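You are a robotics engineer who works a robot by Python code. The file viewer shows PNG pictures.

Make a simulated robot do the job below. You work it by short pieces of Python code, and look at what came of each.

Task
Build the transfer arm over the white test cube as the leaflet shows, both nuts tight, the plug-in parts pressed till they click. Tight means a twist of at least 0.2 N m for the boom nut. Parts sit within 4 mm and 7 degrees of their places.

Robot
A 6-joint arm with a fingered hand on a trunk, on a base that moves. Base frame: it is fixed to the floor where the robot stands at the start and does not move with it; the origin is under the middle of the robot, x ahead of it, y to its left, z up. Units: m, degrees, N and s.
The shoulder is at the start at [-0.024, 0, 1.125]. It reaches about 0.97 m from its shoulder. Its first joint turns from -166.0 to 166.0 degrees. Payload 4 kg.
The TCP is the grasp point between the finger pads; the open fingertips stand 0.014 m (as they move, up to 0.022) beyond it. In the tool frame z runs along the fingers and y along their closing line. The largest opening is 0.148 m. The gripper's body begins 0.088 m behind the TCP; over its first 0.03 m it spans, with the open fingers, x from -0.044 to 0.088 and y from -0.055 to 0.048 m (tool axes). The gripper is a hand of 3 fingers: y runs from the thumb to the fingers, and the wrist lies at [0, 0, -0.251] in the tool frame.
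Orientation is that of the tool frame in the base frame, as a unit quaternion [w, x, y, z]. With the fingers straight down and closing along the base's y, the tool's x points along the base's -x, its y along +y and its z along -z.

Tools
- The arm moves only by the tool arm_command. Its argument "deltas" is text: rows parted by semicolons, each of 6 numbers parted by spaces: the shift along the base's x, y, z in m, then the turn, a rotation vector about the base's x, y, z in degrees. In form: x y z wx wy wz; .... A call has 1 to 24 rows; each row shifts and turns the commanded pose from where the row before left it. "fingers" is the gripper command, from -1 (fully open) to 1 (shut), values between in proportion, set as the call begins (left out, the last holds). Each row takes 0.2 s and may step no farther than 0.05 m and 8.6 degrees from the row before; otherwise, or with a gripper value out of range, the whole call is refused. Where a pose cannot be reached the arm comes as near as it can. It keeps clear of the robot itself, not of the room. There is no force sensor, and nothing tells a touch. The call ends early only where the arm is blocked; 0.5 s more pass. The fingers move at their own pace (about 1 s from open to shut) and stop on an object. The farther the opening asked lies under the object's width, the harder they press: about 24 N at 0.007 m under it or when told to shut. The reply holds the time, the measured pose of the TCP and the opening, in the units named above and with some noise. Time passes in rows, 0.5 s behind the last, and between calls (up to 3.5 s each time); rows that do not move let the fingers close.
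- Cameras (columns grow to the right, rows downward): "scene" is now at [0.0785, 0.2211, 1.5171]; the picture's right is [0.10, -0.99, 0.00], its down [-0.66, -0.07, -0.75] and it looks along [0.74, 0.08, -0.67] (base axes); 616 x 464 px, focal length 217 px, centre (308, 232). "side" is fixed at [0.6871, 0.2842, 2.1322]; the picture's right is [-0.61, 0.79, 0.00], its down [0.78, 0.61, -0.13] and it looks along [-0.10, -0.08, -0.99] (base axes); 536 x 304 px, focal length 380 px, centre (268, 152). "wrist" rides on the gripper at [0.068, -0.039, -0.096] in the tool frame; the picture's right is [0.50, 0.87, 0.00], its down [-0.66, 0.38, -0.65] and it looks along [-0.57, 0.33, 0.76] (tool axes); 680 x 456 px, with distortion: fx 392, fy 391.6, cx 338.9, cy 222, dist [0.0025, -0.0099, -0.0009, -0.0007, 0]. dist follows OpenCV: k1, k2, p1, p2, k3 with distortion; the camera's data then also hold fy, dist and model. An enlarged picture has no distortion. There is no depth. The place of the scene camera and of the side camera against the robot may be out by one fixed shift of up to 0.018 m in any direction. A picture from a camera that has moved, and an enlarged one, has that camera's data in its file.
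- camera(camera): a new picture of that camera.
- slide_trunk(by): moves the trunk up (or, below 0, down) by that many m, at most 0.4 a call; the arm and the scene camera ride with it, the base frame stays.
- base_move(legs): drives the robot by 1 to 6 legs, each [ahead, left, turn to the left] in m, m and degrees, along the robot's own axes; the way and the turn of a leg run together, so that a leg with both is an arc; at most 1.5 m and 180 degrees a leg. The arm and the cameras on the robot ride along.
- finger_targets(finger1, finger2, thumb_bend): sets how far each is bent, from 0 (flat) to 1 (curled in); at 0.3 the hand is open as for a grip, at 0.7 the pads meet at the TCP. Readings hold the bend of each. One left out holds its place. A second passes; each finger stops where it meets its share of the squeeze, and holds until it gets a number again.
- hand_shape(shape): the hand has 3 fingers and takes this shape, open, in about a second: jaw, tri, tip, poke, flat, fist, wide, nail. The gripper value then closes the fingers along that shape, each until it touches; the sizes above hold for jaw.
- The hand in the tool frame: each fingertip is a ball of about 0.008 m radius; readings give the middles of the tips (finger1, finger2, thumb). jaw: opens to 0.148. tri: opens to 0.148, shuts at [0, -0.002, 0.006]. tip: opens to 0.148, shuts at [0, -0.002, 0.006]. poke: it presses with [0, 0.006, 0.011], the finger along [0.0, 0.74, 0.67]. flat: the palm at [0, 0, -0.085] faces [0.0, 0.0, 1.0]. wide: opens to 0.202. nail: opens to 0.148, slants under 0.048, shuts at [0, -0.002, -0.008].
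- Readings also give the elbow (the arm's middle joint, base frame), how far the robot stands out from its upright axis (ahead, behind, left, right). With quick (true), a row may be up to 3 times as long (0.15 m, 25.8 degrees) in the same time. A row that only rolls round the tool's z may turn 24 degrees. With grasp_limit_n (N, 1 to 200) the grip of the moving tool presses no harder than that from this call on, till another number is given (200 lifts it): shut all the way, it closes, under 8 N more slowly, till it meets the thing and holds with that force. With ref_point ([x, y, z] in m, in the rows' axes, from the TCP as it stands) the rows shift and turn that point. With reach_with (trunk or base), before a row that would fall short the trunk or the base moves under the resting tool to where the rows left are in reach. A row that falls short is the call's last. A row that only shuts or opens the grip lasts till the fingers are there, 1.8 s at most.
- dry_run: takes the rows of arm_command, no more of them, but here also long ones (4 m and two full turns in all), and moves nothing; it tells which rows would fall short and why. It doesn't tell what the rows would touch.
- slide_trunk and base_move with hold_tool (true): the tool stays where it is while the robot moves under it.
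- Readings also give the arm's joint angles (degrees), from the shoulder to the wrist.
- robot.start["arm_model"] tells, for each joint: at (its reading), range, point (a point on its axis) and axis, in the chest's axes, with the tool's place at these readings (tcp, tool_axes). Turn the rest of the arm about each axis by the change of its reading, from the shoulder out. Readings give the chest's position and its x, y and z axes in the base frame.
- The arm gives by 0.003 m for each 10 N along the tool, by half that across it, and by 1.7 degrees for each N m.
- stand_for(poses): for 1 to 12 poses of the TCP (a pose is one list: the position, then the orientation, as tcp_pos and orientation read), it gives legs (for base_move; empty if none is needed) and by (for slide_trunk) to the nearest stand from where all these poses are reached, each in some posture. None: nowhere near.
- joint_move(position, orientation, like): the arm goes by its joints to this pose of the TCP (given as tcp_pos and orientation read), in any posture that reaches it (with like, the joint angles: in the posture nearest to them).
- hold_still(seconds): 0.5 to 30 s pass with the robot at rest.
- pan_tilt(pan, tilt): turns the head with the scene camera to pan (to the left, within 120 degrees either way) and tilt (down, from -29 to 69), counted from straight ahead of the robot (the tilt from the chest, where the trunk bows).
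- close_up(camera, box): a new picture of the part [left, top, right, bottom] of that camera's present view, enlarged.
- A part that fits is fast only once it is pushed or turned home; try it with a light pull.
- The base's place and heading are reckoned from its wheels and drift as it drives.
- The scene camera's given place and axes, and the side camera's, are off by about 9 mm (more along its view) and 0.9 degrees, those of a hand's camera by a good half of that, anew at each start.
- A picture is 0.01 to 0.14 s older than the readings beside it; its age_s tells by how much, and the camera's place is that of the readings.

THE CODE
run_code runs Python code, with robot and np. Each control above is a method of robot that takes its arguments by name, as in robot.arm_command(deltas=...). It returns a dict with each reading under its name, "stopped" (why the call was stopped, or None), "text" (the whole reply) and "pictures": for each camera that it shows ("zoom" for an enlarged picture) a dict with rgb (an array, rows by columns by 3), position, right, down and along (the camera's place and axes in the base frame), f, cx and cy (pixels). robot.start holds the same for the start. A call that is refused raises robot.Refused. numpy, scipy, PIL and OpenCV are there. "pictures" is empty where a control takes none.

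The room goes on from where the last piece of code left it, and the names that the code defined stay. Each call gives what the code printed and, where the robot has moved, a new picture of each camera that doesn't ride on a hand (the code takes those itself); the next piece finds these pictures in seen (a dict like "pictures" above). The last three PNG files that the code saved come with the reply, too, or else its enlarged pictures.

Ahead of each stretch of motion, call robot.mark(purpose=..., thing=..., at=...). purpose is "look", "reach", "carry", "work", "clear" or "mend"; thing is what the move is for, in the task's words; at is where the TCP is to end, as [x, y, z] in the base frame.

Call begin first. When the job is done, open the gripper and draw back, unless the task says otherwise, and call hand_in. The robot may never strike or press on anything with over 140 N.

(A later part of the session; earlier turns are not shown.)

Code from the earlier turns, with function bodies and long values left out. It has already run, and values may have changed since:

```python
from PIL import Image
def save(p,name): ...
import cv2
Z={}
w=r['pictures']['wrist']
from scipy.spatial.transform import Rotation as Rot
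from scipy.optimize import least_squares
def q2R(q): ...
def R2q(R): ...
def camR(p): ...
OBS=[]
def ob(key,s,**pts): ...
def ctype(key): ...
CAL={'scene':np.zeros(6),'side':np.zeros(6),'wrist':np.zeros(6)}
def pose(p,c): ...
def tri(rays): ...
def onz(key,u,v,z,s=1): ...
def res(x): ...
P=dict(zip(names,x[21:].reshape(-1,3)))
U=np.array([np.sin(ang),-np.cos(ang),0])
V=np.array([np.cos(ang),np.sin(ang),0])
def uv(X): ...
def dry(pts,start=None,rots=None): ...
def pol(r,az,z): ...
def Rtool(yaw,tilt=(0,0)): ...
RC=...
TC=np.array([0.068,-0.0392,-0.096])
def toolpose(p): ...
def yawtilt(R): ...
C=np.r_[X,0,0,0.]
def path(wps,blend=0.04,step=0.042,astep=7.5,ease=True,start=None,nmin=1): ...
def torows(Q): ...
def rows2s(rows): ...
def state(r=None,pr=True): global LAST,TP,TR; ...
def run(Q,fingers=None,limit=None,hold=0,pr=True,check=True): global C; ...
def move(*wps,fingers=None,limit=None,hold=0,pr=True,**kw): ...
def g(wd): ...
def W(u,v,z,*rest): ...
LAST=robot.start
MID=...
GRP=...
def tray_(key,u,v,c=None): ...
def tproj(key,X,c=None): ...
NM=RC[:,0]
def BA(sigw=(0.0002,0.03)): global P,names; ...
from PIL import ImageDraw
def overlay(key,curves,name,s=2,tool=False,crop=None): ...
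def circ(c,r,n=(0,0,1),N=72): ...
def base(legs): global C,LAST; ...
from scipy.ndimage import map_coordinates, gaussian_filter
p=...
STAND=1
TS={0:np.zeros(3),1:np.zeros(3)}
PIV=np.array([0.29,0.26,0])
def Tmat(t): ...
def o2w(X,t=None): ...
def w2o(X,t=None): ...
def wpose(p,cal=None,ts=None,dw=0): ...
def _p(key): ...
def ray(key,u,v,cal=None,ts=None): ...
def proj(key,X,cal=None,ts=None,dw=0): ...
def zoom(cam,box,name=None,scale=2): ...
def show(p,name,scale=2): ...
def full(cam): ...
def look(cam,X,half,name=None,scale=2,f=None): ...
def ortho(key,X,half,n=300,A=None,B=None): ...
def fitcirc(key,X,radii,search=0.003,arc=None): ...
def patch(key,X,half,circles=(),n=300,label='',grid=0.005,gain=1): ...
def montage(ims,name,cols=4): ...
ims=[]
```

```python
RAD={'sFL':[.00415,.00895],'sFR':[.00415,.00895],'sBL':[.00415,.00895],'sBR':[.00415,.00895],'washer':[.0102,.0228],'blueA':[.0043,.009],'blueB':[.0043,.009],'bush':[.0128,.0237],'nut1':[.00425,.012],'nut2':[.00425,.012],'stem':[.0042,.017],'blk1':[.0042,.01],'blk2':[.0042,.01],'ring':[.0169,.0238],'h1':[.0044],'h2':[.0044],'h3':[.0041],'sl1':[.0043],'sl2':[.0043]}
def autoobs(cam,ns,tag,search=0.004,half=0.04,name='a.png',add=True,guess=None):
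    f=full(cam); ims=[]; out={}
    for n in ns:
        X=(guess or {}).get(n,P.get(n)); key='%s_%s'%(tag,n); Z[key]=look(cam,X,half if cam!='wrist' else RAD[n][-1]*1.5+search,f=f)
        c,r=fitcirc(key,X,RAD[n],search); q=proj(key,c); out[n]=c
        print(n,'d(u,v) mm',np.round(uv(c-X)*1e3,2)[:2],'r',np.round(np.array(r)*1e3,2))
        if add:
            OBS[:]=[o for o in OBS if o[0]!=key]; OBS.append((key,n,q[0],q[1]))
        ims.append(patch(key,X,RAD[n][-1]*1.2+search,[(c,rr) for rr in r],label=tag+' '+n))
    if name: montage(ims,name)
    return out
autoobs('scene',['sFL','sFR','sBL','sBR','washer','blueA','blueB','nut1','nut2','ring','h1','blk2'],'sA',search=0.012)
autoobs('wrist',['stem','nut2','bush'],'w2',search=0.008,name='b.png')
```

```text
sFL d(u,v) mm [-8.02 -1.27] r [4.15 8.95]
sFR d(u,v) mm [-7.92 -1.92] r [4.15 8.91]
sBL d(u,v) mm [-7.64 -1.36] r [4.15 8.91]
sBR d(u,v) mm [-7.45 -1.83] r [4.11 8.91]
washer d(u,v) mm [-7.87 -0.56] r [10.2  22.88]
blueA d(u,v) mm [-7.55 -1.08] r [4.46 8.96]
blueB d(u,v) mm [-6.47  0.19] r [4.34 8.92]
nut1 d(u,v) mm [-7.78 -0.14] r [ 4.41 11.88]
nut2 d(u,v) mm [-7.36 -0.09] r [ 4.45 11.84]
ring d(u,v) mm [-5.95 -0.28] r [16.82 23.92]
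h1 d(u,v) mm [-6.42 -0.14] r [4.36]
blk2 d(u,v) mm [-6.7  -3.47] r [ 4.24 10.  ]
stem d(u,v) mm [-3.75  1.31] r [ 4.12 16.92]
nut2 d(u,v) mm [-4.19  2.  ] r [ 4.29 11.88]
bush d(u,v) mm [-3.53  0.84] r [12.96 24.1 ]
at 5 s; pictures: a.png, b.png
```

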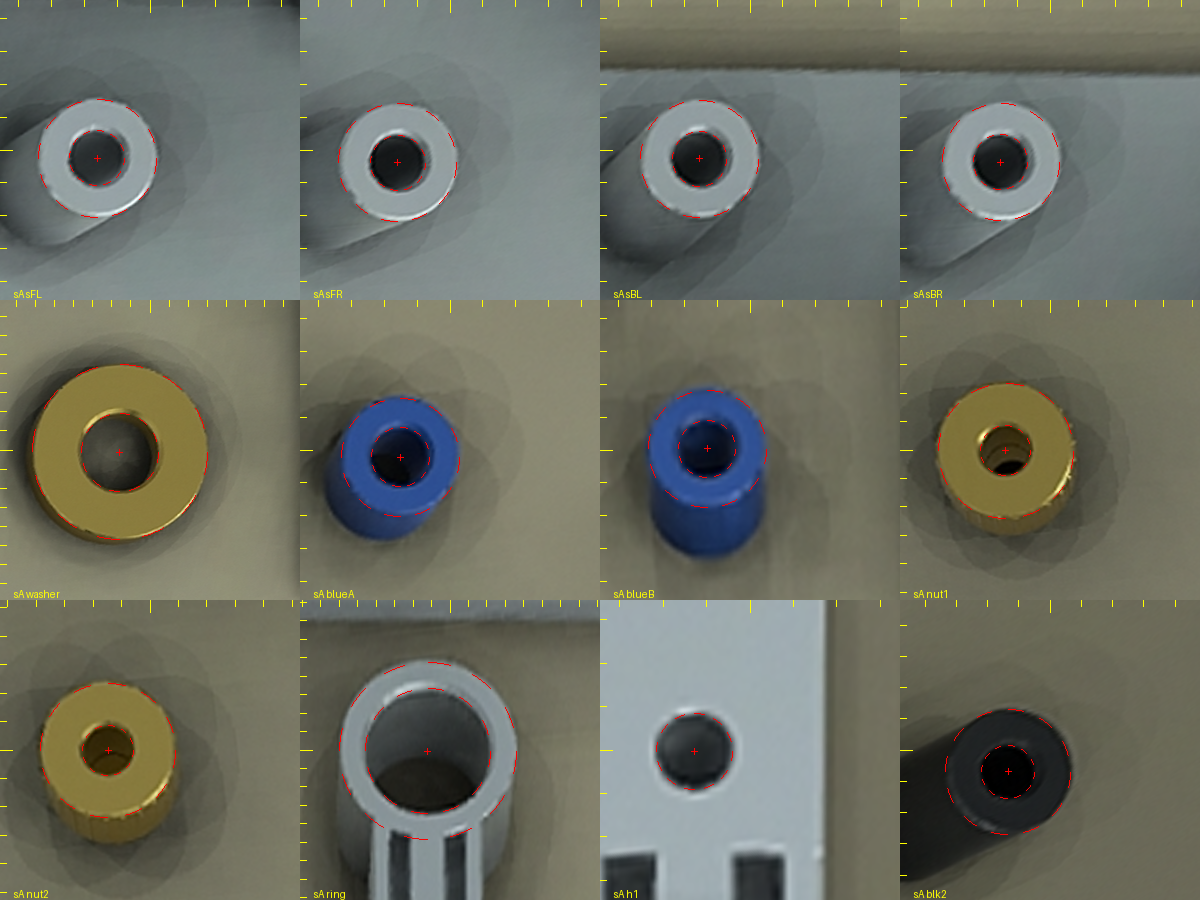

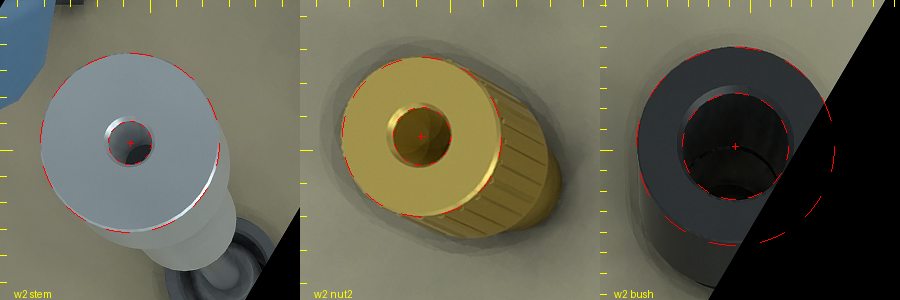

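```python
RAD['bush']=[.0129,.024]
PRI=[]   # extra priors: functions of P
def BA(sigw=(0.0002,0.04),verbose=False):
    names=sorted({o[1] for o in OBS}); pics=[Z[o[0]] for o in OBS]
    cals=['wrist','side']+sorted({'scene%d'%p['stand'] for p in pics if p['cam']=='scene'})
    stops=sorted({p['stop'] for p in pics if p['cam']=='wrist'}); stands=sorted(TS)
    ci=np.array([cals.index({'wrist':'wrist','side':'side','scene':'scene%d'%p['stand']}[p['cam']]) for p in pics]); isw=ci==0
    si=np.array([stops.index(p['stop']) if p['cam']=='wrist' else 0 for p in pics]); ti=np.array([stands.index(p['stand']) if p['cam']=='wrist' else 0 for p in pics])
    pi=np.array([names.index(o[1]) for o in OBS]); O=np.array([p['position'] for p in pics]); RR=np.array([camR(p) for p in pics])
    F=np.array([p['f'] for p in pics]); nu=np.array([[(o[2]-p['cx'])/p['f'],(o[3]-p['cy'])/p['f']] for o,p in zip(OBS,pics)])
    dist=np.array([np.linalg.norm(P[o[1]]-p['position']) if o[1] in P else .5 for o,p in zip(OBS,pics)])
    sg=np.hypot(0.3/F,0.00015/dist)
    nc,ns,nt=len(cals),len(stops),len(stands)
    def unpack(x):
        a=6*nc;b=a+6*ns;c=b+3*(nt-1)
        return x[:a].reshape(-1,6),x[a:b].reshape(-1,6),np.vstack([np.zeros(3),x[b:c].reshape(-1,3)]),x[c:].reshape(-1,3)
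    def res(x):
        cc,dw,ts,X=unpack(x); c=cc[ci]+dw[si]*isw[:,None]; t=ts[ti]
        Y=X[pi]-PIV-np.c_[t[:,:2],np.zeros(len(t))]; co,sn=np.cos(t[:,2]),np.sin(t[:,2])
        Y=np.c_[co*Y[:,0]+sn*Y[:,1],-sn*Y[:,0]+co*Y[:,1],Y[:,2]]+PIV
        Y=np.einsum('nij,ni->nj',RR,Y-O)-c[:,:3]; Y=Rot.from_rotvec(c[:,3:]).inv().apply(Y)
        r=[((Y[:,:2]/Y[:,2:]-nu)/sg[:,None]).ravel(),cc[0,:3]/.003,cc[0,3:]/np.radians(.3),(cc[1:,:3]/.012).ravel(),(cc[1:,3:]/np.radians(.7)).ravel(),(dw[:,:3]/sigw[0]).ravel(),(dw[:,3:]/np.radians(sigw[1])).ravel(),(ts/[.02,.02,.02]).ravel()]
        for grp in GRP:
            zs=np.array([X[names.index(g_),2] for g_ in grp]); r.append((zs-zs.mean())/.0002)
        PP=dict(zip(names,X))
        for fn in PRI: r.append(np.atleast_1d(fn(PP,cc[0])))
        for k,u,v in MID:
            o,d=tray_(k,u,v,cc[0]); r.append([(o+d*0.135)@NM/0.0003])
        return np.concatenate(r)
    for n in names:
        if n not in P: P[n]=tri([ray(k,u,v) for k,nn,u,v in OBS if nn==n])
    x0=np.r_[np.concatenate([CAL[c] for c in cals]),np.zeros(6*ns),np.concatenate([TS[s] for s in stands[1:]]),np.concatenate([P[n] for n in names])]
    s=least_squares(res,x0,x_scale=0.003,loss='soft_l1',f_scale=2.0,max_nfev=30); cc,dw,ts,X=unpack(s.x)
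    cov=np.linalg.pinv(s.jac.T@s.jac); sd=np.sqrt(np.diag(cov))
    for c,v in zip(cals,cc): CAL[c]=v.copy()
    for st,v in zip(stands,ts): TS[st]=v.copy()
    P.update(dict(zip(names,X.copy()))); e=s.fun[:2*len(OBS)].reshape(-1,2)
    print('rms',np.sqrt((e**2).mean()).round(2),'wrist',cc[0]*1e3,'sd',sd[:6]*1e3,'\nTS',ts[1:]*1e3,'dw rms',np.sqrt((dw**2).mean(0))*1e3)
    if verbose: print(dict(zip(stops,np.round(dw*1e3,2))))
    for o,ee in zip(OBS,e):
        if np.linalg.norm(ee)>3.2: print('  big',o[:2],ee)
BA()
for n in ['sFL','sFR','sBL','sBR','red1','red2','yel1','yel2','bplug','green','shaft','cFL','washer']: print(n,uv(P[n]))
Z['sA_rack']=look('scene',P['bplug'],0.07,'a.png')
```

```text
rms 0.68 wrist [-2.3936  0.0902 -2.1772 -6.4792  2.9034  1.1212] sd [0.2227 2.8551 2.856  1.0514 1.2323 1.2911] 
TS [[ 0.5944 -2.5638  4.3039]] dw rms [0.0042 0.1169 0.1235 0.5901 0.1878 0.1715]
sFL [-0.1945  0.3158  0.8242]
sFR [-0.0707  0.316   0.8243]
sBL [-0.1946  0.4119  0.8242]
sBR [-0.0707  0.412   0.8242]
red1 [-0.4359  0.5125  0.85  ]
red2 [-0.5197  0.5548  0.85  ]
yel1 [-0.5198  0.5126  0.8382]
yel2 [-0.4775  0.5546  0.8384]
bplug [-0.4773  0.5122  0.8286]
green [-0.4354  0.5545  0.8458]
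shaft [-0.1326  0.3643  0.8851]
cFL [-0.2133  0.3011  0.8049]
washer [-0.2755  0.3301  0.8038]
at 5 s; pictures: a.png
```

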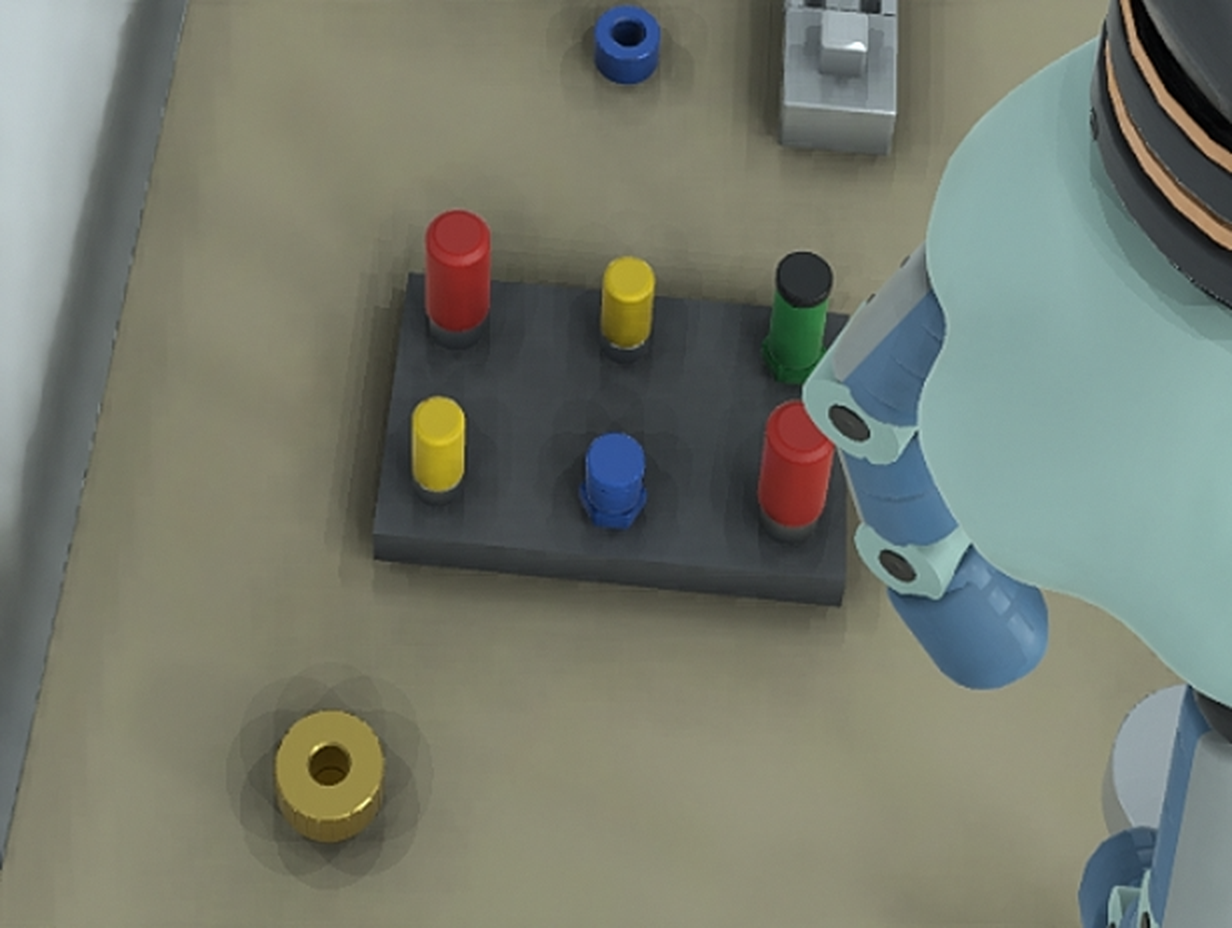

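```python
def fingerpt(key,u,v,az,side):
    o,d=tray_(key,u,v); er=np.array([np.cos(np.radians(az)),np.sin(np.radians(az)),0]); et=np.array([-er[1],er[0],0])
    t=(side*0.0098-o@et)/(d@et); X=o+d*t; return np.array([X@er,X[2]])
Z['w0']=w; w.update(cam='wrist',stand=0,stop='w0')
print('f1 33mm distal',fingerpt('w1_a',501,276,30,-1),'knuckle',fingerpt('w1',558,198,30,-1))
print('th 33mm distal',fingerpt('w1_a',99,308,270,1),'knuckle',fingerpt('w1',126,192,270,1))
print('f1 open distal',fingerpt('w0',633,86,30,-1),'knuckle',fingerpt('w0',662,188,30,-1))
print('th open distal',fingerpt('w0',62,85,270,1),'knuckle',fingerpt('w0',45,187,270,1))
# camera housing from the scene picture
X1,R1=toolpose(Z['w1'])
for q in ((1035,630),(995,668),(1003,543),(870,660),(850,595)):
    o,d=ray('s_h1',q[0]/2,q[1]/2); o=R1.T@(o-X1); d=R1.T@d; t=-(o@NM)/(d@NM); X=o+d*t; print('cam',np.hypot(X[0],X[1]),X[2])
# heights of things
print('rack top',[uv(tri([ray('s_rack',*np.array(a)/2),ray('d_rack',*np.array(b)/2.5)])) for a,b in (((872,537),(687,131)),((906,188),(633,336)),((223,694),(1024,232)))])
print('gearbox top',[uv(tri([ray('s_base',*np.array(a)/2),ray('d_base',*np.array(b)/2.5)])) for a,b in (((298,351),(829,492)),((484,303),(677,444)),((533,512),(721,298)),((336,570),(873,344)))])
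print('tray',[uv(tri([ray('s_base',*np.array(a)/2),ray('d_base',*np.array(b)/2.5)])) for a,b in (((749,203),(432,393)),((960,145),(238,339)),((1061,383),(296,153)),((837,456),(487,208)))])
print('cube top',[uv(tri([ray('s_boom',*np.array(a)/2),ray('d_boom',*np.array(b)/2.5)])) for a,b in (((313,551),(935,196)),((316,418),(920,343)),((124,474),(1061,361)),((114,611),(1075,216)))])
print('table',uv(tri([ray('s_boom',935/2,382/2),ray('d_boom',297/2.5,250/2.5)])),uv(tri([ray('s_boom',933/2,372/2),ray('d_boom',300/2.5,249/2.5)])))
```

```text
f1 33mm distal [ 0.0396 -0.0089] knuckle [ 0.0514 -0.0385]
th 33mm distal [ 0.0347 -0.0131] knuckle [ 0.0543 -0.0384]
f1 open distal [ 0.0762 -0.0153] knuckle [ 0.0654 -0.0449]
th open distal [ 0.0764 -0.0151] knuckle [ 0.065  -0.0442]
cam 0.1018678570143726 -0.11548498026425069
cam 0.10080043948633803 -0.0991373027468514
cam 0.09030589109637259 -0.13309415392808582
cam 0.08439344068404613 -0.08037804242466473
cam 0.07576319776361265 -0.09589234403059138
rack top [array([-0.4222,  0.4991,  0.8069]), array([-0.4221,  0.5685,  0.8093]), array([-0.5331,  0.4988,  0.81  ])]
gearbox top [array([-0.1578,  0.3899,  0.8461]), array([-0.1068,  0.389 ,  0.8454]), array([-0.1073,  0.3384,  0.8445]), array([-0.1583,  0.3387,  0.8451])]
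tray [array([-0.0274,  0.3959,  0.8432]), array([0.0377, 0.3966, 0.8404]), array([0.0377, 0.3321, 0.8414]), array([-0.0267,  0.3312,  0.8413])]
cube top [array([-0.4965,  0.685 ,  0.8475]), array([-0.5056,  0.7354,  0.8438]), array([-0.5533,  0.7266,  0.8457]), array([-0.5441,  0.6771,  0.8489])]
table [-0.3299  0.7707  0.7594] [-0.3293  0.7699  0.7655]
at 5 s; pictures: none, as the robot has not moved
```

```python
def handpts(wd):
    rho=wd/2+0.008; f=np.clip((wd-0.033)/(0.148-0.033),-0.3,1); S=[]
    dj=np.array([0.0396+f*0.0366,-0.009-f*0.006]); kn=np.array([0.054+f*0.012,-0.0385-f*0.006]); ch=[np.array([rho+0.001,0.005]),dj,kn,np.array([0.042,-0.09])]
    for az in (30,150,270):
        er=np.array([np.cos(np.radians(az)),np.sin(np.radians(az))])
        for i,(a,b) in enumerate(zip(ch[:-1],ch[1:])):
            for t in np.linspace(0,1,4): q=a+(b-a)*t; S.append([*(er*q[0]),q[1],0.0095 if i==0 else 0.0115])
    er=np.array([0.866,-0.5])
    S+=[[*(er*0.087),-0.103,0.025],[*(er*0.07),-0.125,0.018],[0,0,-0.135,0.055],[0,0,-0.18,0.05],[0,0,-0.25,0.065]]
    return np.array(S)
def cyl(n,r,top=None): return [(P[n][:2].copy(),r,P[n][2] if top is None else top)]
def cuv(u,v,r,top): return [(np.array(W(u,v,0))[:2],r,top)]
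OB={'stem':cyl('stem',.0175),'bush':cyl('bush',.024),'red1':cyl('red1',.008),'red2':cyl('red2',.008),'yel1':cyl('yel1',.006),'yel2':cyl('yel2',.006),'green':cyl('green',.007),'bplug':cyl('bplug',.008),
 'rods':cuv(-0.105,0.635,.005,.956)+cuv(-0.057,0.626,.005,.956),'rblock':cuv(-0.1,0.634,.02,.824)+cuv(-0.062,0.627,.02,.824),'shaft':cyl('shaft',.009),'gear':sum([cuv(-0.1326+a,0.3643+b,.011,.846) for a in (-.018,0,.018) for b in (-.018,0,.018)],[]),
 'motor':cuv(-0.175,0.364,.016,.842)+cuv(-0.2,0.364,.016,.842),'tray':sum([cuv(0.005+a,0.364+b,.015,.848) for a in (-.021,.021) for b in (-.021,.021)],[]),'cube':cuv(-0.525,0.706,.034,.847),'slide':cyl('sl1',.019)+cyl('sl2',.019),
 'nut1':cyl('nut1',.012),'nut2':cyl('nut2',.012),'blueA':cyl('blueA',.009),'blueB':cyl('blueB',.009),'blk1':cyl('blk1',.01),'blk2':cyl('blk2',.01),'cw':cyl('cw',.02),'boom':sum([cuv(-0.425,v_,.014,.817) for v_ in np.arange(0.637,0.84,0.02)],[])+cyl('ring',.024)+cyl('peg',.008)}
def clearance(Q,wd,extra=None,skip=(),thr=0.015):
    H=handpts(wd)
    if extra is not None: H=np.vstack([H,extra])
    Qd=np.vstack([a+(b-a)*t for a,b in zip(Q[:-1],Q[1:]) for t in (0,.25,.5,.75)]+[Q[-1]])
    X=np.array([o2w(q[:3])+H[:,:3]@Rtool(q[3],q[4:]).T for q in Qd]); out={}
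    for n,cs in OB.items():
        if n in skip: continue
        m=9
        for c,r,top in cs:
            dr=np.linalg.norm(X[...,:2]-c,axis=-1)-r; dz=X[...,2]-top
            d=np.where((dr>0)|(dz>0),np.hypot(np.maximum(dr,0),np.maximum(dz,0)),np.maximum(dr,dz))-H[:,3]; m=min(m,d.min())
        out[n]=m
    out['wall']=((X@U)+0.625-H[:,3]).min(); out['back']=(0.92-(X@V)-H[:,3]).min(); out['table']=(X[...,2]-0.797-H[:,3]).min()
    return {n:round(float(d*1e3),1) for n,d in out.items() if d<thr}
def wpath(wps,**kw):
    o=[]
    for q in wps:
        q=list(q); q[:3]=w2o(q[:3])
        if len(q)>3: q[3]-=np.degrees(TS[STAND][2])
        o.append(q)
    return path(o,**kw)
def CW(): 
    c=C.copy(); c[:3]=o2w(C[:3]); c[3]+=np.degrees(TS[STAND][2]); return c
def TW(): return o2w(TP),Tmat(TS[STAND])@TR
def go(*wps,fingers=None,limit=None,hold=0,pr=True,wd=None,extra=None,skip=(),minc=0.002,test=False,**kw):
    Q=wpath(wps,**kw)
    wd=wd if wd is not None else (0.074*(1-fingers) if fingers is not None and fingers<1 else LAST['width'])
    cl=clearance(Q,wd,extra,skip)
    if pr or test: print(len(Q)-1,'rows; near:',cl)
    if test: return Q
    if cl and min(cl.values())<minc*1e3: raise RuntimeError('too near %s'%cl)
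    return run(Q,fingers,limit,hold,pr)
def at(X,z=None,*rest,d=(0,0,0)):
    X=np.array(X[:3],float)+d
    if z is not None: X[2]=z
    return list(X)+list(rest)
go(at(P['red1'],1.0,55),at(P['red1'],0.89,55),at(P['red1'],0.842,55),fingers=g(0.028),blend=0.06,test=True)
go(at(P['red1'],1.0,55),at(P['red1'],0.885,55),fingers=g(0.028),blend=0.06)
Z['w3']=full('wrist'); show('w3','a.png')
Z['w3_a']=look('wrist',at(P['red1'],0.835),0.03,'b.png')
```

```text
9 rows; near: {'red1': 5.5, 'yel2': 12.4, 'bplug': 7.8}
8 rows; near: {}
t=7.7 tcp [0.3259 0.5886 0.8871] err mm [ 0.74 -3.34  2.06] yaw 54.60 (54.75) tilt [-0.08  0.2 ] w 0.0276 stop None
at 8 s; pictures: scene, side, a.png, b.png
```

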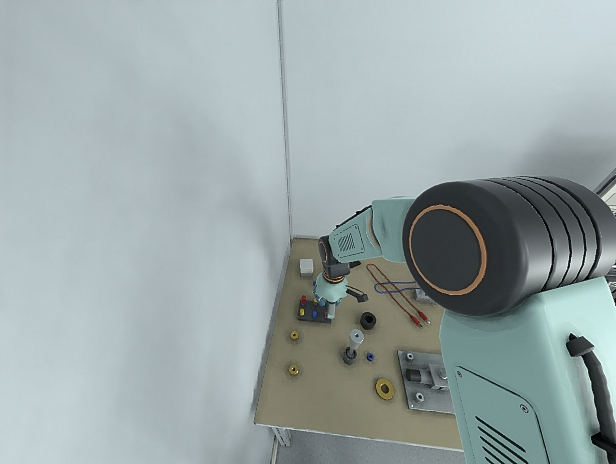

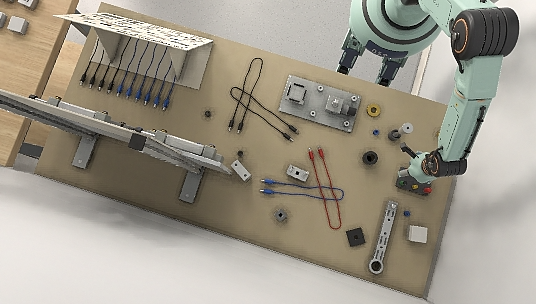

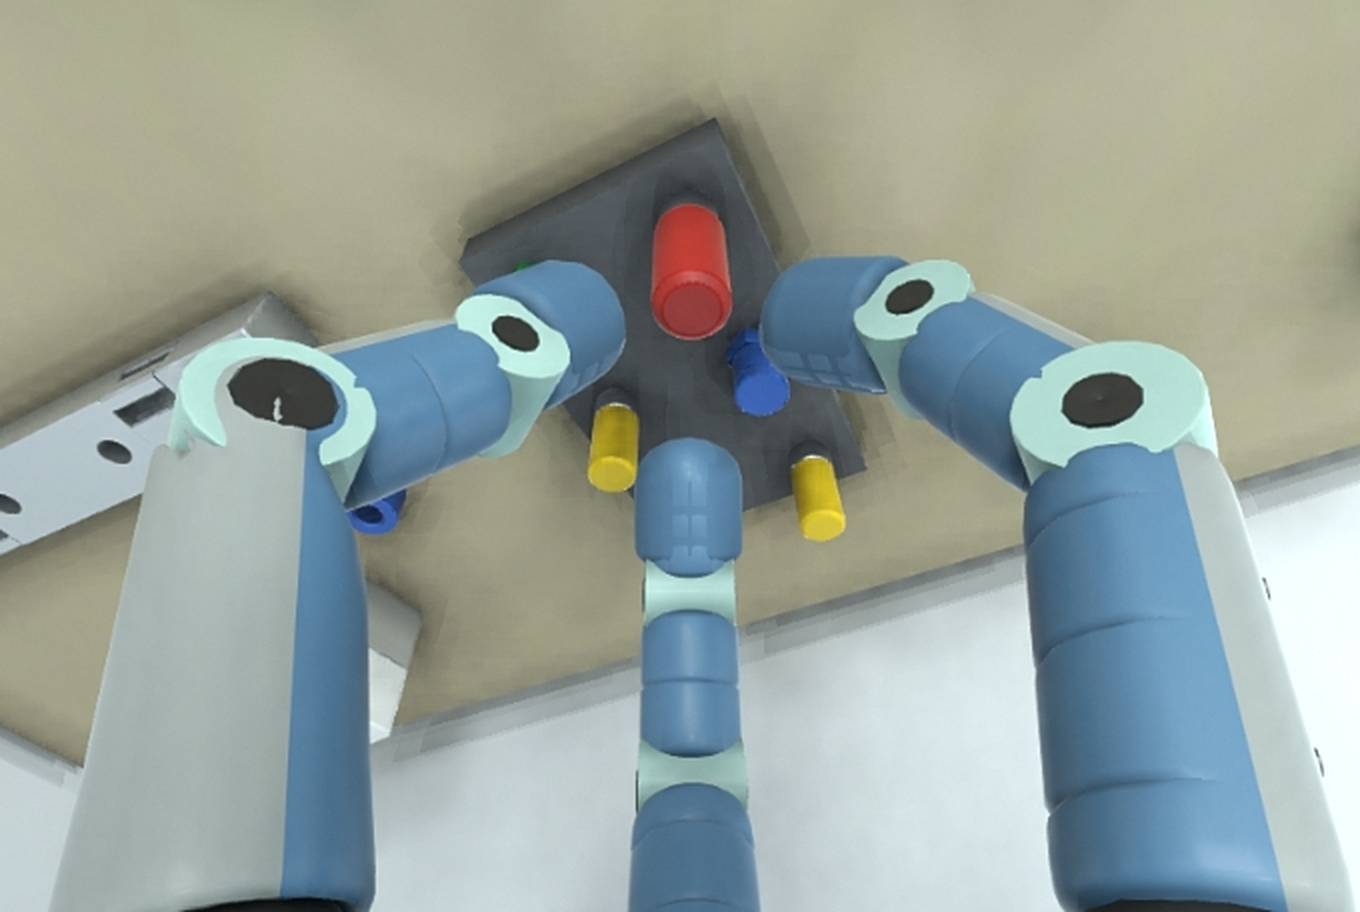

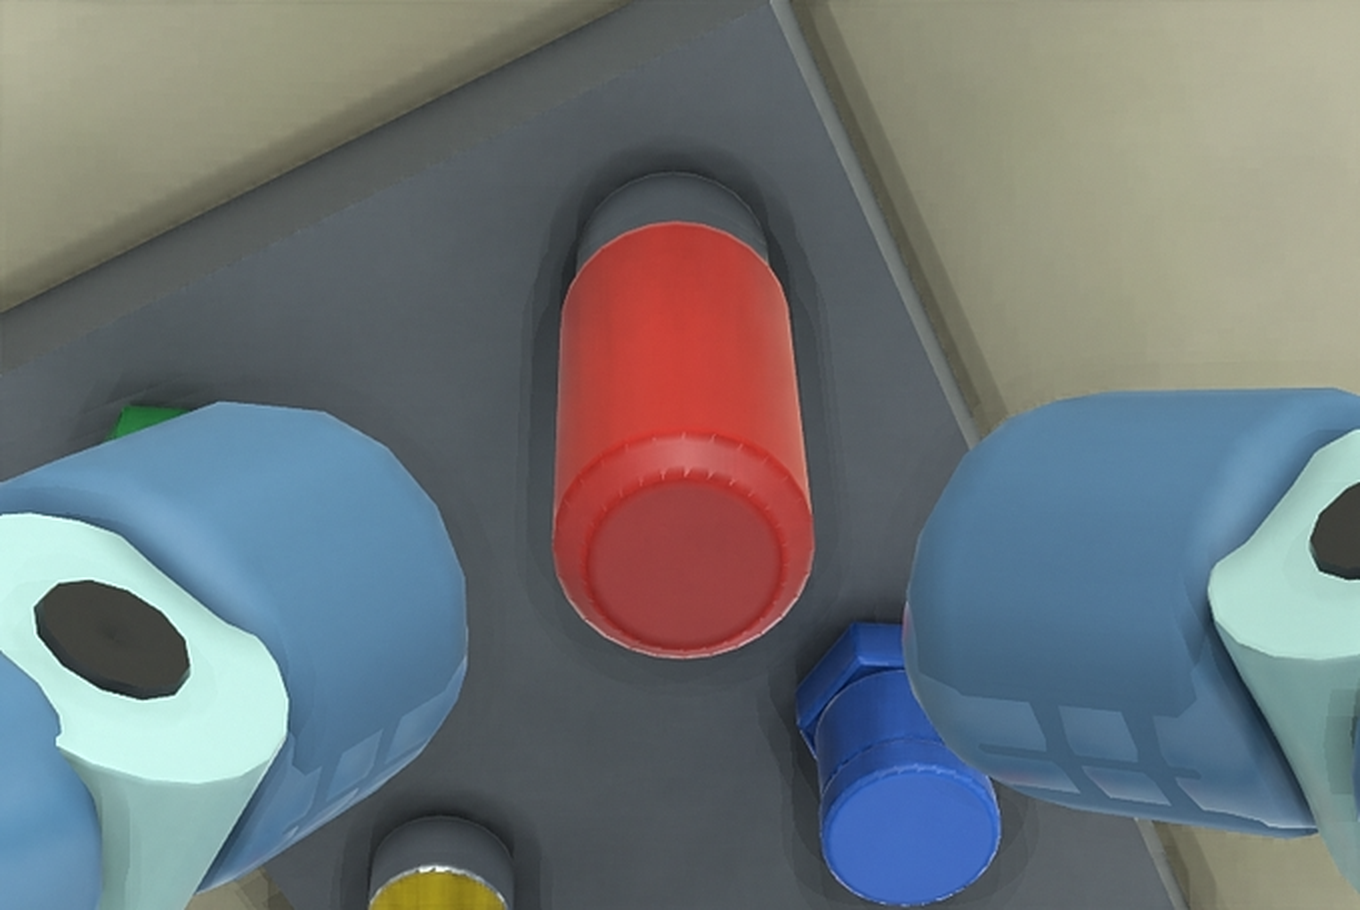

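```python
print(LAST['text'])
RAD.update(red1=[.0057],red2=[.0057],yel1=[.005],yel2=[.005],bplug=[.0064],green=[.0064])
autoobs('wrist',['red1','bplug','yel1','yel2','h1'],'w3',search=0.003,name='a.png')
```

```text
clock: 7.7
tcp_pos: [0.3255, 0.5887, 0.8858]
orientation: [-0.002, -0.459, 0.888, -0.001]
width: 0.0276
shape: jaw
bend: [0.63, 0.63, 0.63]
fingertips: [[0.0191, 0.0108, 0.0056], [-0.0193, 0.0109, 0.0059], [-0.0001, -0.0221, 0.0063]]
joint angles: [-20.9, 33.8, 0.0, 100.5, -4.2, 38.9, -100.4]
elbow: [0.1468, 0.4198, 1.3805]
joints allow a turn about the tool's z of: [270.0, -70.0]
trunk travel left (down, up): [-0.275, 0.042]
robot x, y, heading: [-0.0453, 0.2573, 20.5]
stands out: [0.52, 0.278, 0.33, 0.26]
chest position: [-0.0922, 0.2392, 1.1286]
chest axes: [[0.9296, 0.3439, -0.1322], [-0.347, 0.9379, 0.0], [0.124, 0.0459, 0.9912]]
head pan, tilt: [6.0, 41.8]
red1 d(u,v) mm [ 0.23 -0.15] r [5.78]
bplug d(u,v) mm [ 0.01 -0.09] r [6.48]
yel1 d(u,v) mm [-0.47 -0.55] r [5.08]
yel2 d(u,v) mm [-0.32 -0.11] r [5.04]
h1 d(u,v) mm [ 1.35 -0.75] r [4.4]
at 8 s; pictures: a.png
```

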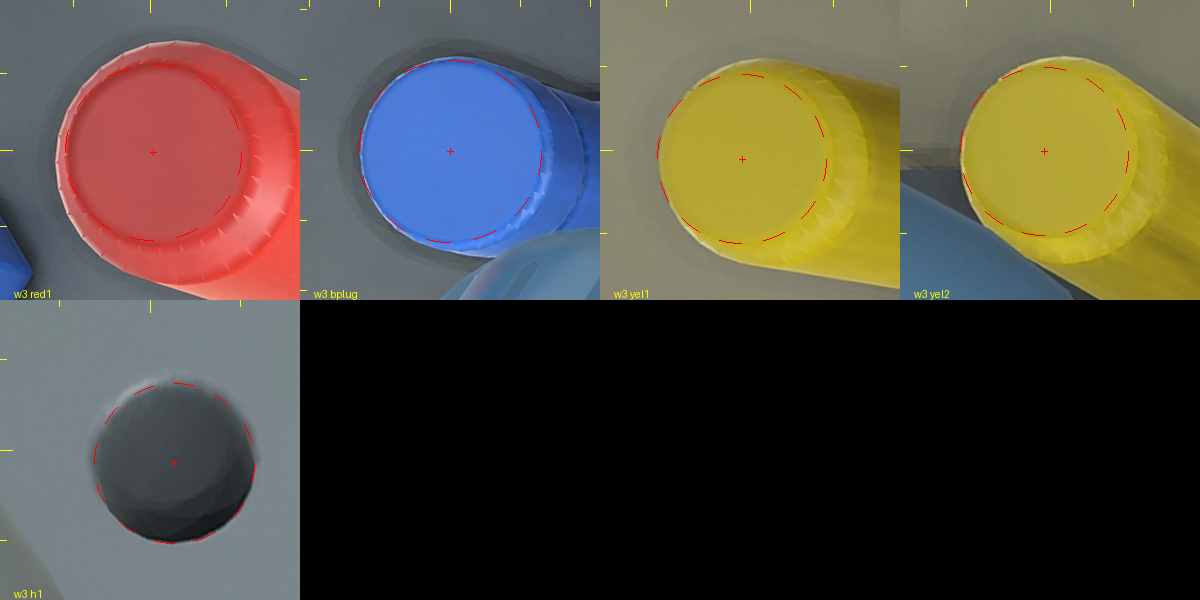

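```python
BA(verbose=True)
for n in ['red1','sFL']: print(n,uv(P[n]))
def err():
    y,t=yawtilt(TR); return np.r_[TP-C[:3],(y-C[3]+180)%360-180,t-C[4:]]
def wpath(wps,e=None,**kw):
    e=err() if e is None else np.array(e,float); o=[]
    for q in wps:
        q=list(q); q[:3]=w2o(q[:3])
        if len(q)>3: q[3]-=np.degrees(TS[STAND][2])
        if len(q)==4: q+=[0,0]
        o.append(np.array(q)-e[:len(q)])
    return path(o,**kw)
def where(X=None):
    Xw,Rw=TW(); y,t=yawtilt(Rw); s='uvz %s yaw %.2f tilt %s'%(uv(Xw),y,np.round(t,2))
    if X is not None: s+=' off(u,v,z) mm %s'%np.round(uv(Xw-np.array(X[:3]))*1e3,2)
    print(s)
def tips():
    T=np.array(LAST['fingertips']); A=np.c_[2*T[:,:2],np.ones(3)]; s=np.linalg.solve(A,(T[:,:2]**2).sum(1))
    print('tips r',np.round(np.linalg.norm(T[:,:2],axis=1)*1e3,1),'z',np.round(T[:,2]*1e3,1),'centre',np.round(s[:2]*1e3,2),'R-8',round(np.sqrt(s[2]+s[0]**2+s[1]**2)*1e3-8,2),'bend',LAST['bend'])
def grip(f=1,limit=None,hold=1): 
    r=run(np.array([C,C]),fingers=f,limit=limit,hold=hold-1); tips(); return r
tgt=at(P['red1'],0.842,55)
go(at(P['red1'],0.868,55),tgt,blend=0.01,step=0.02,skip=['red1']); where(tgt)
Z['w4_a']=look('wrist',at(P['red1'],0.835),0.03,'a.png')
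```

```text
rms 0.73 wrist [-2.383   2.2054 -0.6467 -6.3766  2.7197  0.6053] sd [0.2083 2.5104 2.4216 0.9237 1.1011 1.2684] 
TS [[ 2.1447 -4.1545  6.472 ]] dw rms [0.0285 0.1162 0.0999 0.5864 0.3605 0.5269]
{'t5.3': array([ 0.02, -0.07,  0.01,  0.48, -0.41,  0.28]), 't7.7': array([-0.03,  0.02,  0.05, -0.17, -0.2 , -0.9 ]), 'w0': array([-0.02,  0.19, -0.17, -0.96,  0.19,  0.02]), 'w1': array([ 0.04, -0.11,  0.09,  0.44,  0.52,  0.46])}
  big ('s_rack', 'yel2') [-3.4516  0.6097]
red1 [-0.4357  0.5135  0.8513]
sFL [-0.1952  0.3175  0.8257]
4 rows; near: {'yel2': 9.7, 'bplug': 5.2}
t=8.8 tcp [0.3274 0.5942 0.8426] err mm [ 2.88 -2.81  2.7 ] yaw 54.61 (54.78) tilt [-0.17  0.23] w 0.0276 stop None
uvz [-0.4355  0.5157  0.8426] yaw 54.98 tilt [-0.17  0.23] off(u,v,z) mm [0.25 2.2  0.64]
at 9 s; pictures: scene, side, a.png
```

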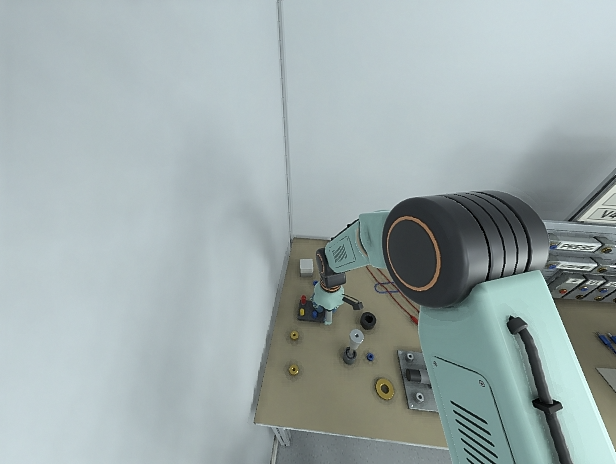

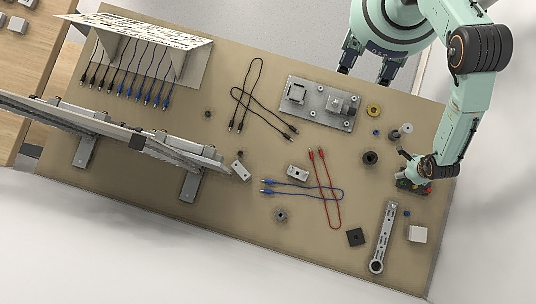

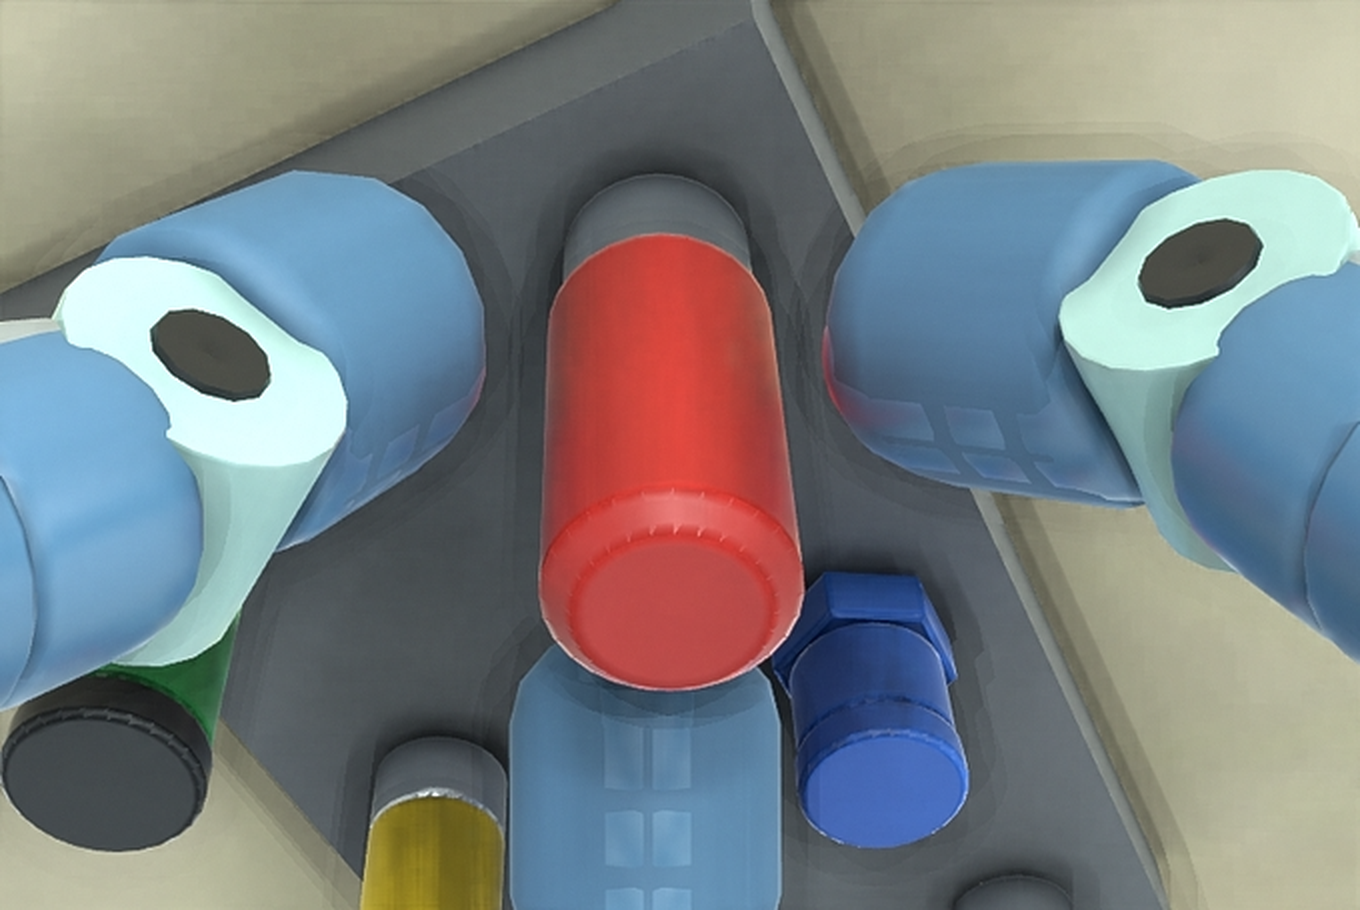

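```python
autoobs('wrist',['red1','bplug','green'],'w4',search=0.002,name=None)
print(LAST['chest position'],LAST['chest axes'],LAST['joint angles'])
for i in range(2):
    r=robot.hold_still(seconds=0.5); state(r); print(r['tcp_pos'],r['chest position'],r['chest axes'][1],r['joint angles'])
autoobs('wrist',['red1','bplug','green'],'w5',search=0.002,name=None)
```

```text
red1 d(u,v) mm [-0.08  1.06] r [5.74]
bplug d(u,v) mm [0.23 0.84] r [6.4]
green d(u,v) mm [-0.3   1.55] r [6.4]
[-0.0922, 0.2393, 1.1286] [[0.9296, 0.3439, -0.1324], [-0.347, 0.9379, 0.0], [0.1241, 0.0459, 0.9912]] [-21.0, 39.2, 0.0, 99.3, -4.7, 34.8, -99.7]
t=9.3 tcp [0.3274 0.5941 0.8431] err mm [ 2.8  -2.83  3.18] yaw 54.60 (54.78) tilt [-0.12  0.17] w 0.0276 stop None
[0.3256, 0.594, 0.8433] [-0.0922, 0.2392, 1.1286] [-0.347, 0.9379, 0.0] [-21.0, 39.1, 0.0, 99.4, -4.7, 34.7, -99.6]
t=9.8 tcp [0.3274 0.5941 0.8431] err mm [ 2.81 -2.83  3.18] yaw 54.60 (54.78) tilt [-0.12  0.16] w 0.0276 stop None
[0.3256, 0.594, 0.8433] [-0.0923, 0.2392, 1.1286] [-0.347, 0.9379, 0.0] [-21.0, 39.1, 0.0, 99.4, -4.7, 34.7, -99.6]
red1 d(u,v) mm [0.02 0.95] r [5.74]
bplug d(u,v) mm [0.34 0.73] r [6.36]
green d(u,v) mm [-0.24  1.38] r [6.4]
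at 10 s; pictures: scene, side, 163_zoom.png, 164_zoom.png, 165_zoom.png
```

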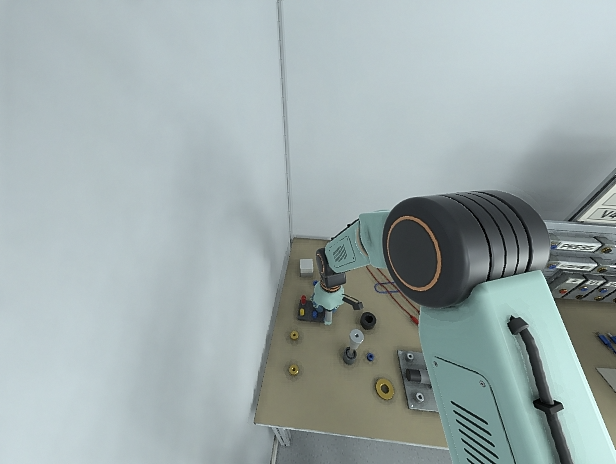

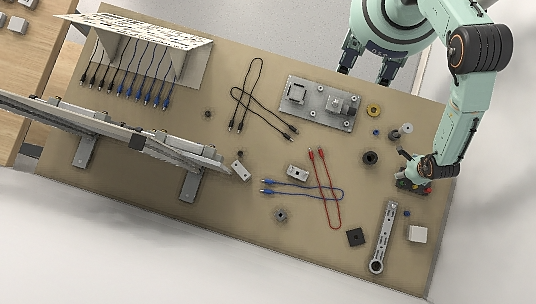

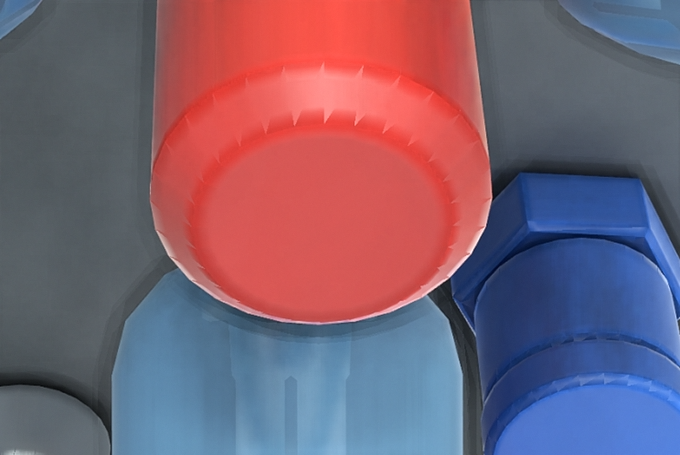

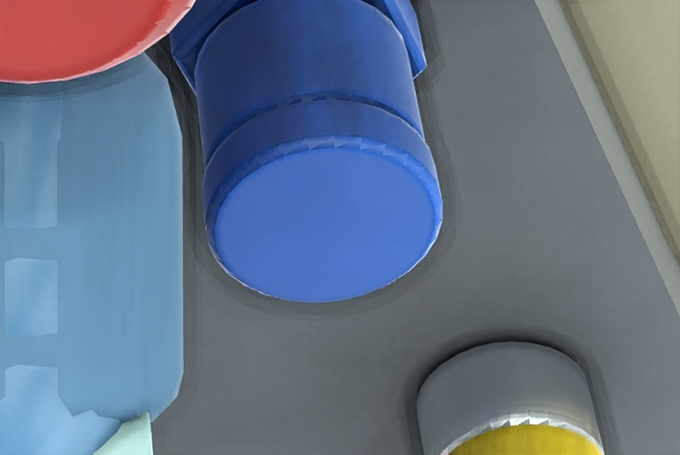

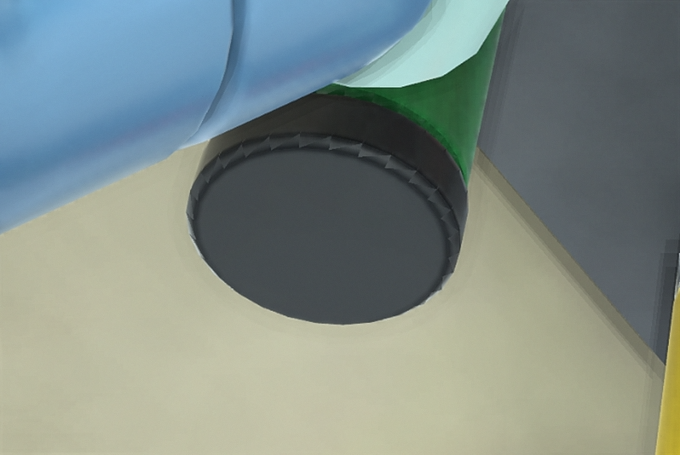

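```python
OBS[:]=[o for o in OBS if not o[0].startswith('w4_')]
TIPV=[((327/2,232/2),270),((1024/2,233/2),30),((679.5/2,664/2),150)]
def tipprior(PP,cw):
    r=[]
    for (u,v),az in TIPV:
        X=np.array([0.0257*np.cos(np.radians(az)),0.0257*np.sin(np.radians(az)),0.005]); o,d=tray_('w1_t',u,v,cw); e=(X-o)-d*((X-o)@d); r+=list(e/0.0010)
    return r
PRI[:]=[tipprior]
DW={}
def BA(sigw=(0.0007,0.12),verbose=False):
    names=sorted({o[1] for o in OBS}); pics=[Z[o[0]] for o in OBS]
    cals=['wrist','side']+sorted({'scene%d'%p['stand'] for p in pics if p['cam']=='scene'})
    stops=sorted({p['stop'] for p in pics if p['cam']=='wrist'}); stands=sorted(TS)
    ci=np.array([cals.index({'wrist':'wrist','side':'side','scene':'scene%d'%p['stand']}[p['cam']]) for p in pics]); isw=ci==0
    si=np.array([stops.index(p['stop']) if p['cam']=='wrist' else 0 for p in pics]); ti=np.array([stands.index(p['stand']) if p['cam']=='wrist' else 0 for p in pics])
    pi=np.array([names.index(o[1]) for o in OBS]); O=np.array([p['position'] for p in pics]); RR=np.array([camR(p) for p in pics])
    F=np.array([p['f'] for p in pics]); nu=np.array([[(o[2]-p['cx'])/p['f'],(o[3]-p['cy'])/p['f']] for o,p in zip(OBS,pics)])
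    dist=np.array([np.linalg.norm(P[o[1]]-p['position']) if o[1] in P else .5 for o,p in zip(OBS,pics)])
    sg=np.hypot(0.3/F,0.00015/dist)
    nc,ns,nt=len(cals),len(stops),len(stands)
    def unpack(x):
        a=6*nc;b=a+6*ns;c=b+3*(nt-1)
        return x[:a].reshape(-1,6),x[a:b].reshape(-1,6),np.vstack([np.zeros(3),x[b:c].reshape(-1,3)]),x[c:].reshape(-1,3)
    def res(x):
        cc,dw,ts,X=unpack(x); c=cc[ci]+dw[si]*isw[:,None]; t=ts[ti]
        Y=X[pi]-PIV-np.c_[t[:,:2],np.zeros(len(t))]; co,sn=np.cos(t[:,2]),np.sin(t[:,2])
        Y=np.c_[co*Y[:,0]+sn*Y[:,1],-sn*Y[:,0]+co*Y[:,1],Y[:,2]]+PIV
        Y=np.einsum('nij,ni->nj',RR,Y-O)-c[:,:3]; Y=Rot.from_rotvec(c[:,3:]).inv().apply(Y)
        r=[((Y[:,:2]/Y[:,2:]-nu)/sg[:,None]).ravel(),cc[0,:3]/.003,cc[0,3:]/np.radians(.3),(cc[1:,:3]/.012).ravel(),(cc[1:,3:]/np.radians(.7)).ravel(),(dw[:,:3]/sigw[0]).ravel(),(dw[:,3:]/np.radians(sigw[1])).ravel(),(ts/[.02,.02,.02]).ravel()]
        for grp in GRP:
            zs=np.array([X[names.index(g_),2] for g_ in grp]); r.append((zs-zs.mean())/.0002)
        PP=dict(zip(names,X))
        for fn in PRI: r.append(np.atleast_1d(fn(PP,cc[0])))
        for k,u,v in MID:
            o,d=tray_(k,u,v,cc[0]); r.append([(o+d*0.135)@NM/0.0003])
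        return np.concatenate(r)
    for n in names:
        if n not in P: P[n]=tri([ray(k,u,v) for k,nn,u,v in OBS if nn==n])
    x0=np.r_[np.concatenate([CAL[c] for c in cals]),np.concatenate([DW.get(s,np.zeros(6)) for s in stops]),np.concatenate([TS[s] for s in stands[1:]]),np.concatenate([P[n] for n in names])]
    s=least_squares(res,x0,x_scale=0.003,loss='soft_l1',f_scale=2.0,max_nfev=30); cc,dw,ts,X=unpack(s.x)
    cov=np.linalg.pinv(s.jac.T@s.jac); sd=np.sqrt(np.diag(cov))
    for c,v in zip(cals,cc): CAL[c]=v.copy()
    for st,v in zip(stands,ts): TS[st]=v.copy()
    DW.update(dict(zip(stops,dw.copy())))
    P.update(dict(zip(names,X.copy()))); e=s.fun[:2*len(OBS)].reshape(-1,2)
    print('rms',np.sqrt((e**2).mean()).round(2),'wrist',cc[0]*1e3,'sd',sd[:6]*1e3,'\nTS',ts[1:]*1e3,'dw rms',np.sqrt((dw**2).mean(0))*1e3)
    for o,ee in zip(OBS,e):
        if np.linalg.norm(ee)>3.2: print('  big',o[:2],ee)
def truetool(p,use=True):
    dw=DW.get(p['stop'],np.zeros(6))*use; o,R=wpose(p,dw=dw); c=CAL['wrist']
    Rt=R@(RC@Rot.from_rotvec(c[3:]).as_matrix()).T; return o-Rt@(TC+RC@c[:3]),Rt
BA()
for k in ['w0_a','w1_a','w2_stem','w3_red1','w5_red1']:
    X,R=truetool(Z[k]); X0,R0_=truetool(Z[k],False); print(k,'vision-cam mm',(X-X0)*1e3,'tilt',yawtilt(R)[1],yawtilt(R0_)[1])
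print(uv(P['red1']),uv(truetool(Z['w5_red1'])[0]))
```

```text
rms 0.69 wrist [-2.2486  2.2759 -1.1109 -6.7621  1.8882  1.4156] sd [0.3307 0.6248 2.0059 1.5168 2.131  2.0968] 
TS [[ 1.3971 -3.8867  5.6046]] dw rms [0.2138 0.3119 0.234  0.5717 1.0699 1.7039]
  big ('s_rack', 'yel2') [-3.5246  0.7243]
w0_a vision-cam mm [0.0928 0.1892 0.7287] tilt [0.0925 0.0365] [0.0345 0.0224]
w1_a vision-cam mm [-0.3879 -0.0199 -0.3126] tilt [0.3825 0.4641] [0.3486 0.3797]
w2_stem vision-cam mm [ 0.2757 -0.1337  0.0798] tilt [0.0078 0.2417] [0.0503 0.2723]
w3_red1 vision-cam mm [ 0.3892  0.1583 -0.1242] tilt [-0.0473  0.0072] [-0.0827  0.1964]
w5_red1 vision-cam mm [-0.4461  0.0194 -0.1739] tilt [-0.0865  0.2347] [-0.1228  0.1617]
[-0.4357  0.5134  0.852 ] [-0.4361  0.5148  0.8429]
at 10 s; pictures: none, as the robot has not moved
```

```python
def nudge(d,fingers=None,limit=None,hold=0,n=1,pr=True,dyaw=0,dt=(0,0)):
    d=Tmat(TS[STAND]).T@np.array(d,float); Q=np.array([C+np.r_[d,dyaw,dt]*t for t in np.linspace(0,1,n+1)]); return run(Q,fingers,limit,hold,pr)
nudge(0.0004*U-0.0014*V,fingers=1,hold=2); tips(); where(P['red1'])
Z['w6_a']=look('wrist',at(P['red1'],0.835),0.03,'a.png')
autoobs('wrist',['bplug','green','red1'],'w6',search=0.002,name='b.png',add=False)
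```

```text
t=10.9 tcp [0.3245 0.5943 0.8424] err mm [ 1.07 -1.83  2.42] yaw 54.73 (54.78) tilt [0.07 0.3 ] w 0.0129 stop None
tips r [16.6 11.3 17.2] z [7.  7.6 6.1] centre [ 3.4  -2.32] R-8 7.36 bend [0.65, 0.68, 0.65]
uvz [-0.437   0.5126  0.8424] yaw 55.05 tilt [0.07 0.3 ] off(u,v,z) mm [-1.33 -0.79 -9.67]
bplug d(u,v) mm [-1.31 -0.4 ] r [6.4]
green d(u,v) mm [-1.63 -0.09] r [6.44]
red1 d(u,v) mm [-1.38  0.01] r [5.7]
at 11 s; pictures: scene, side, a.png, b.png
```

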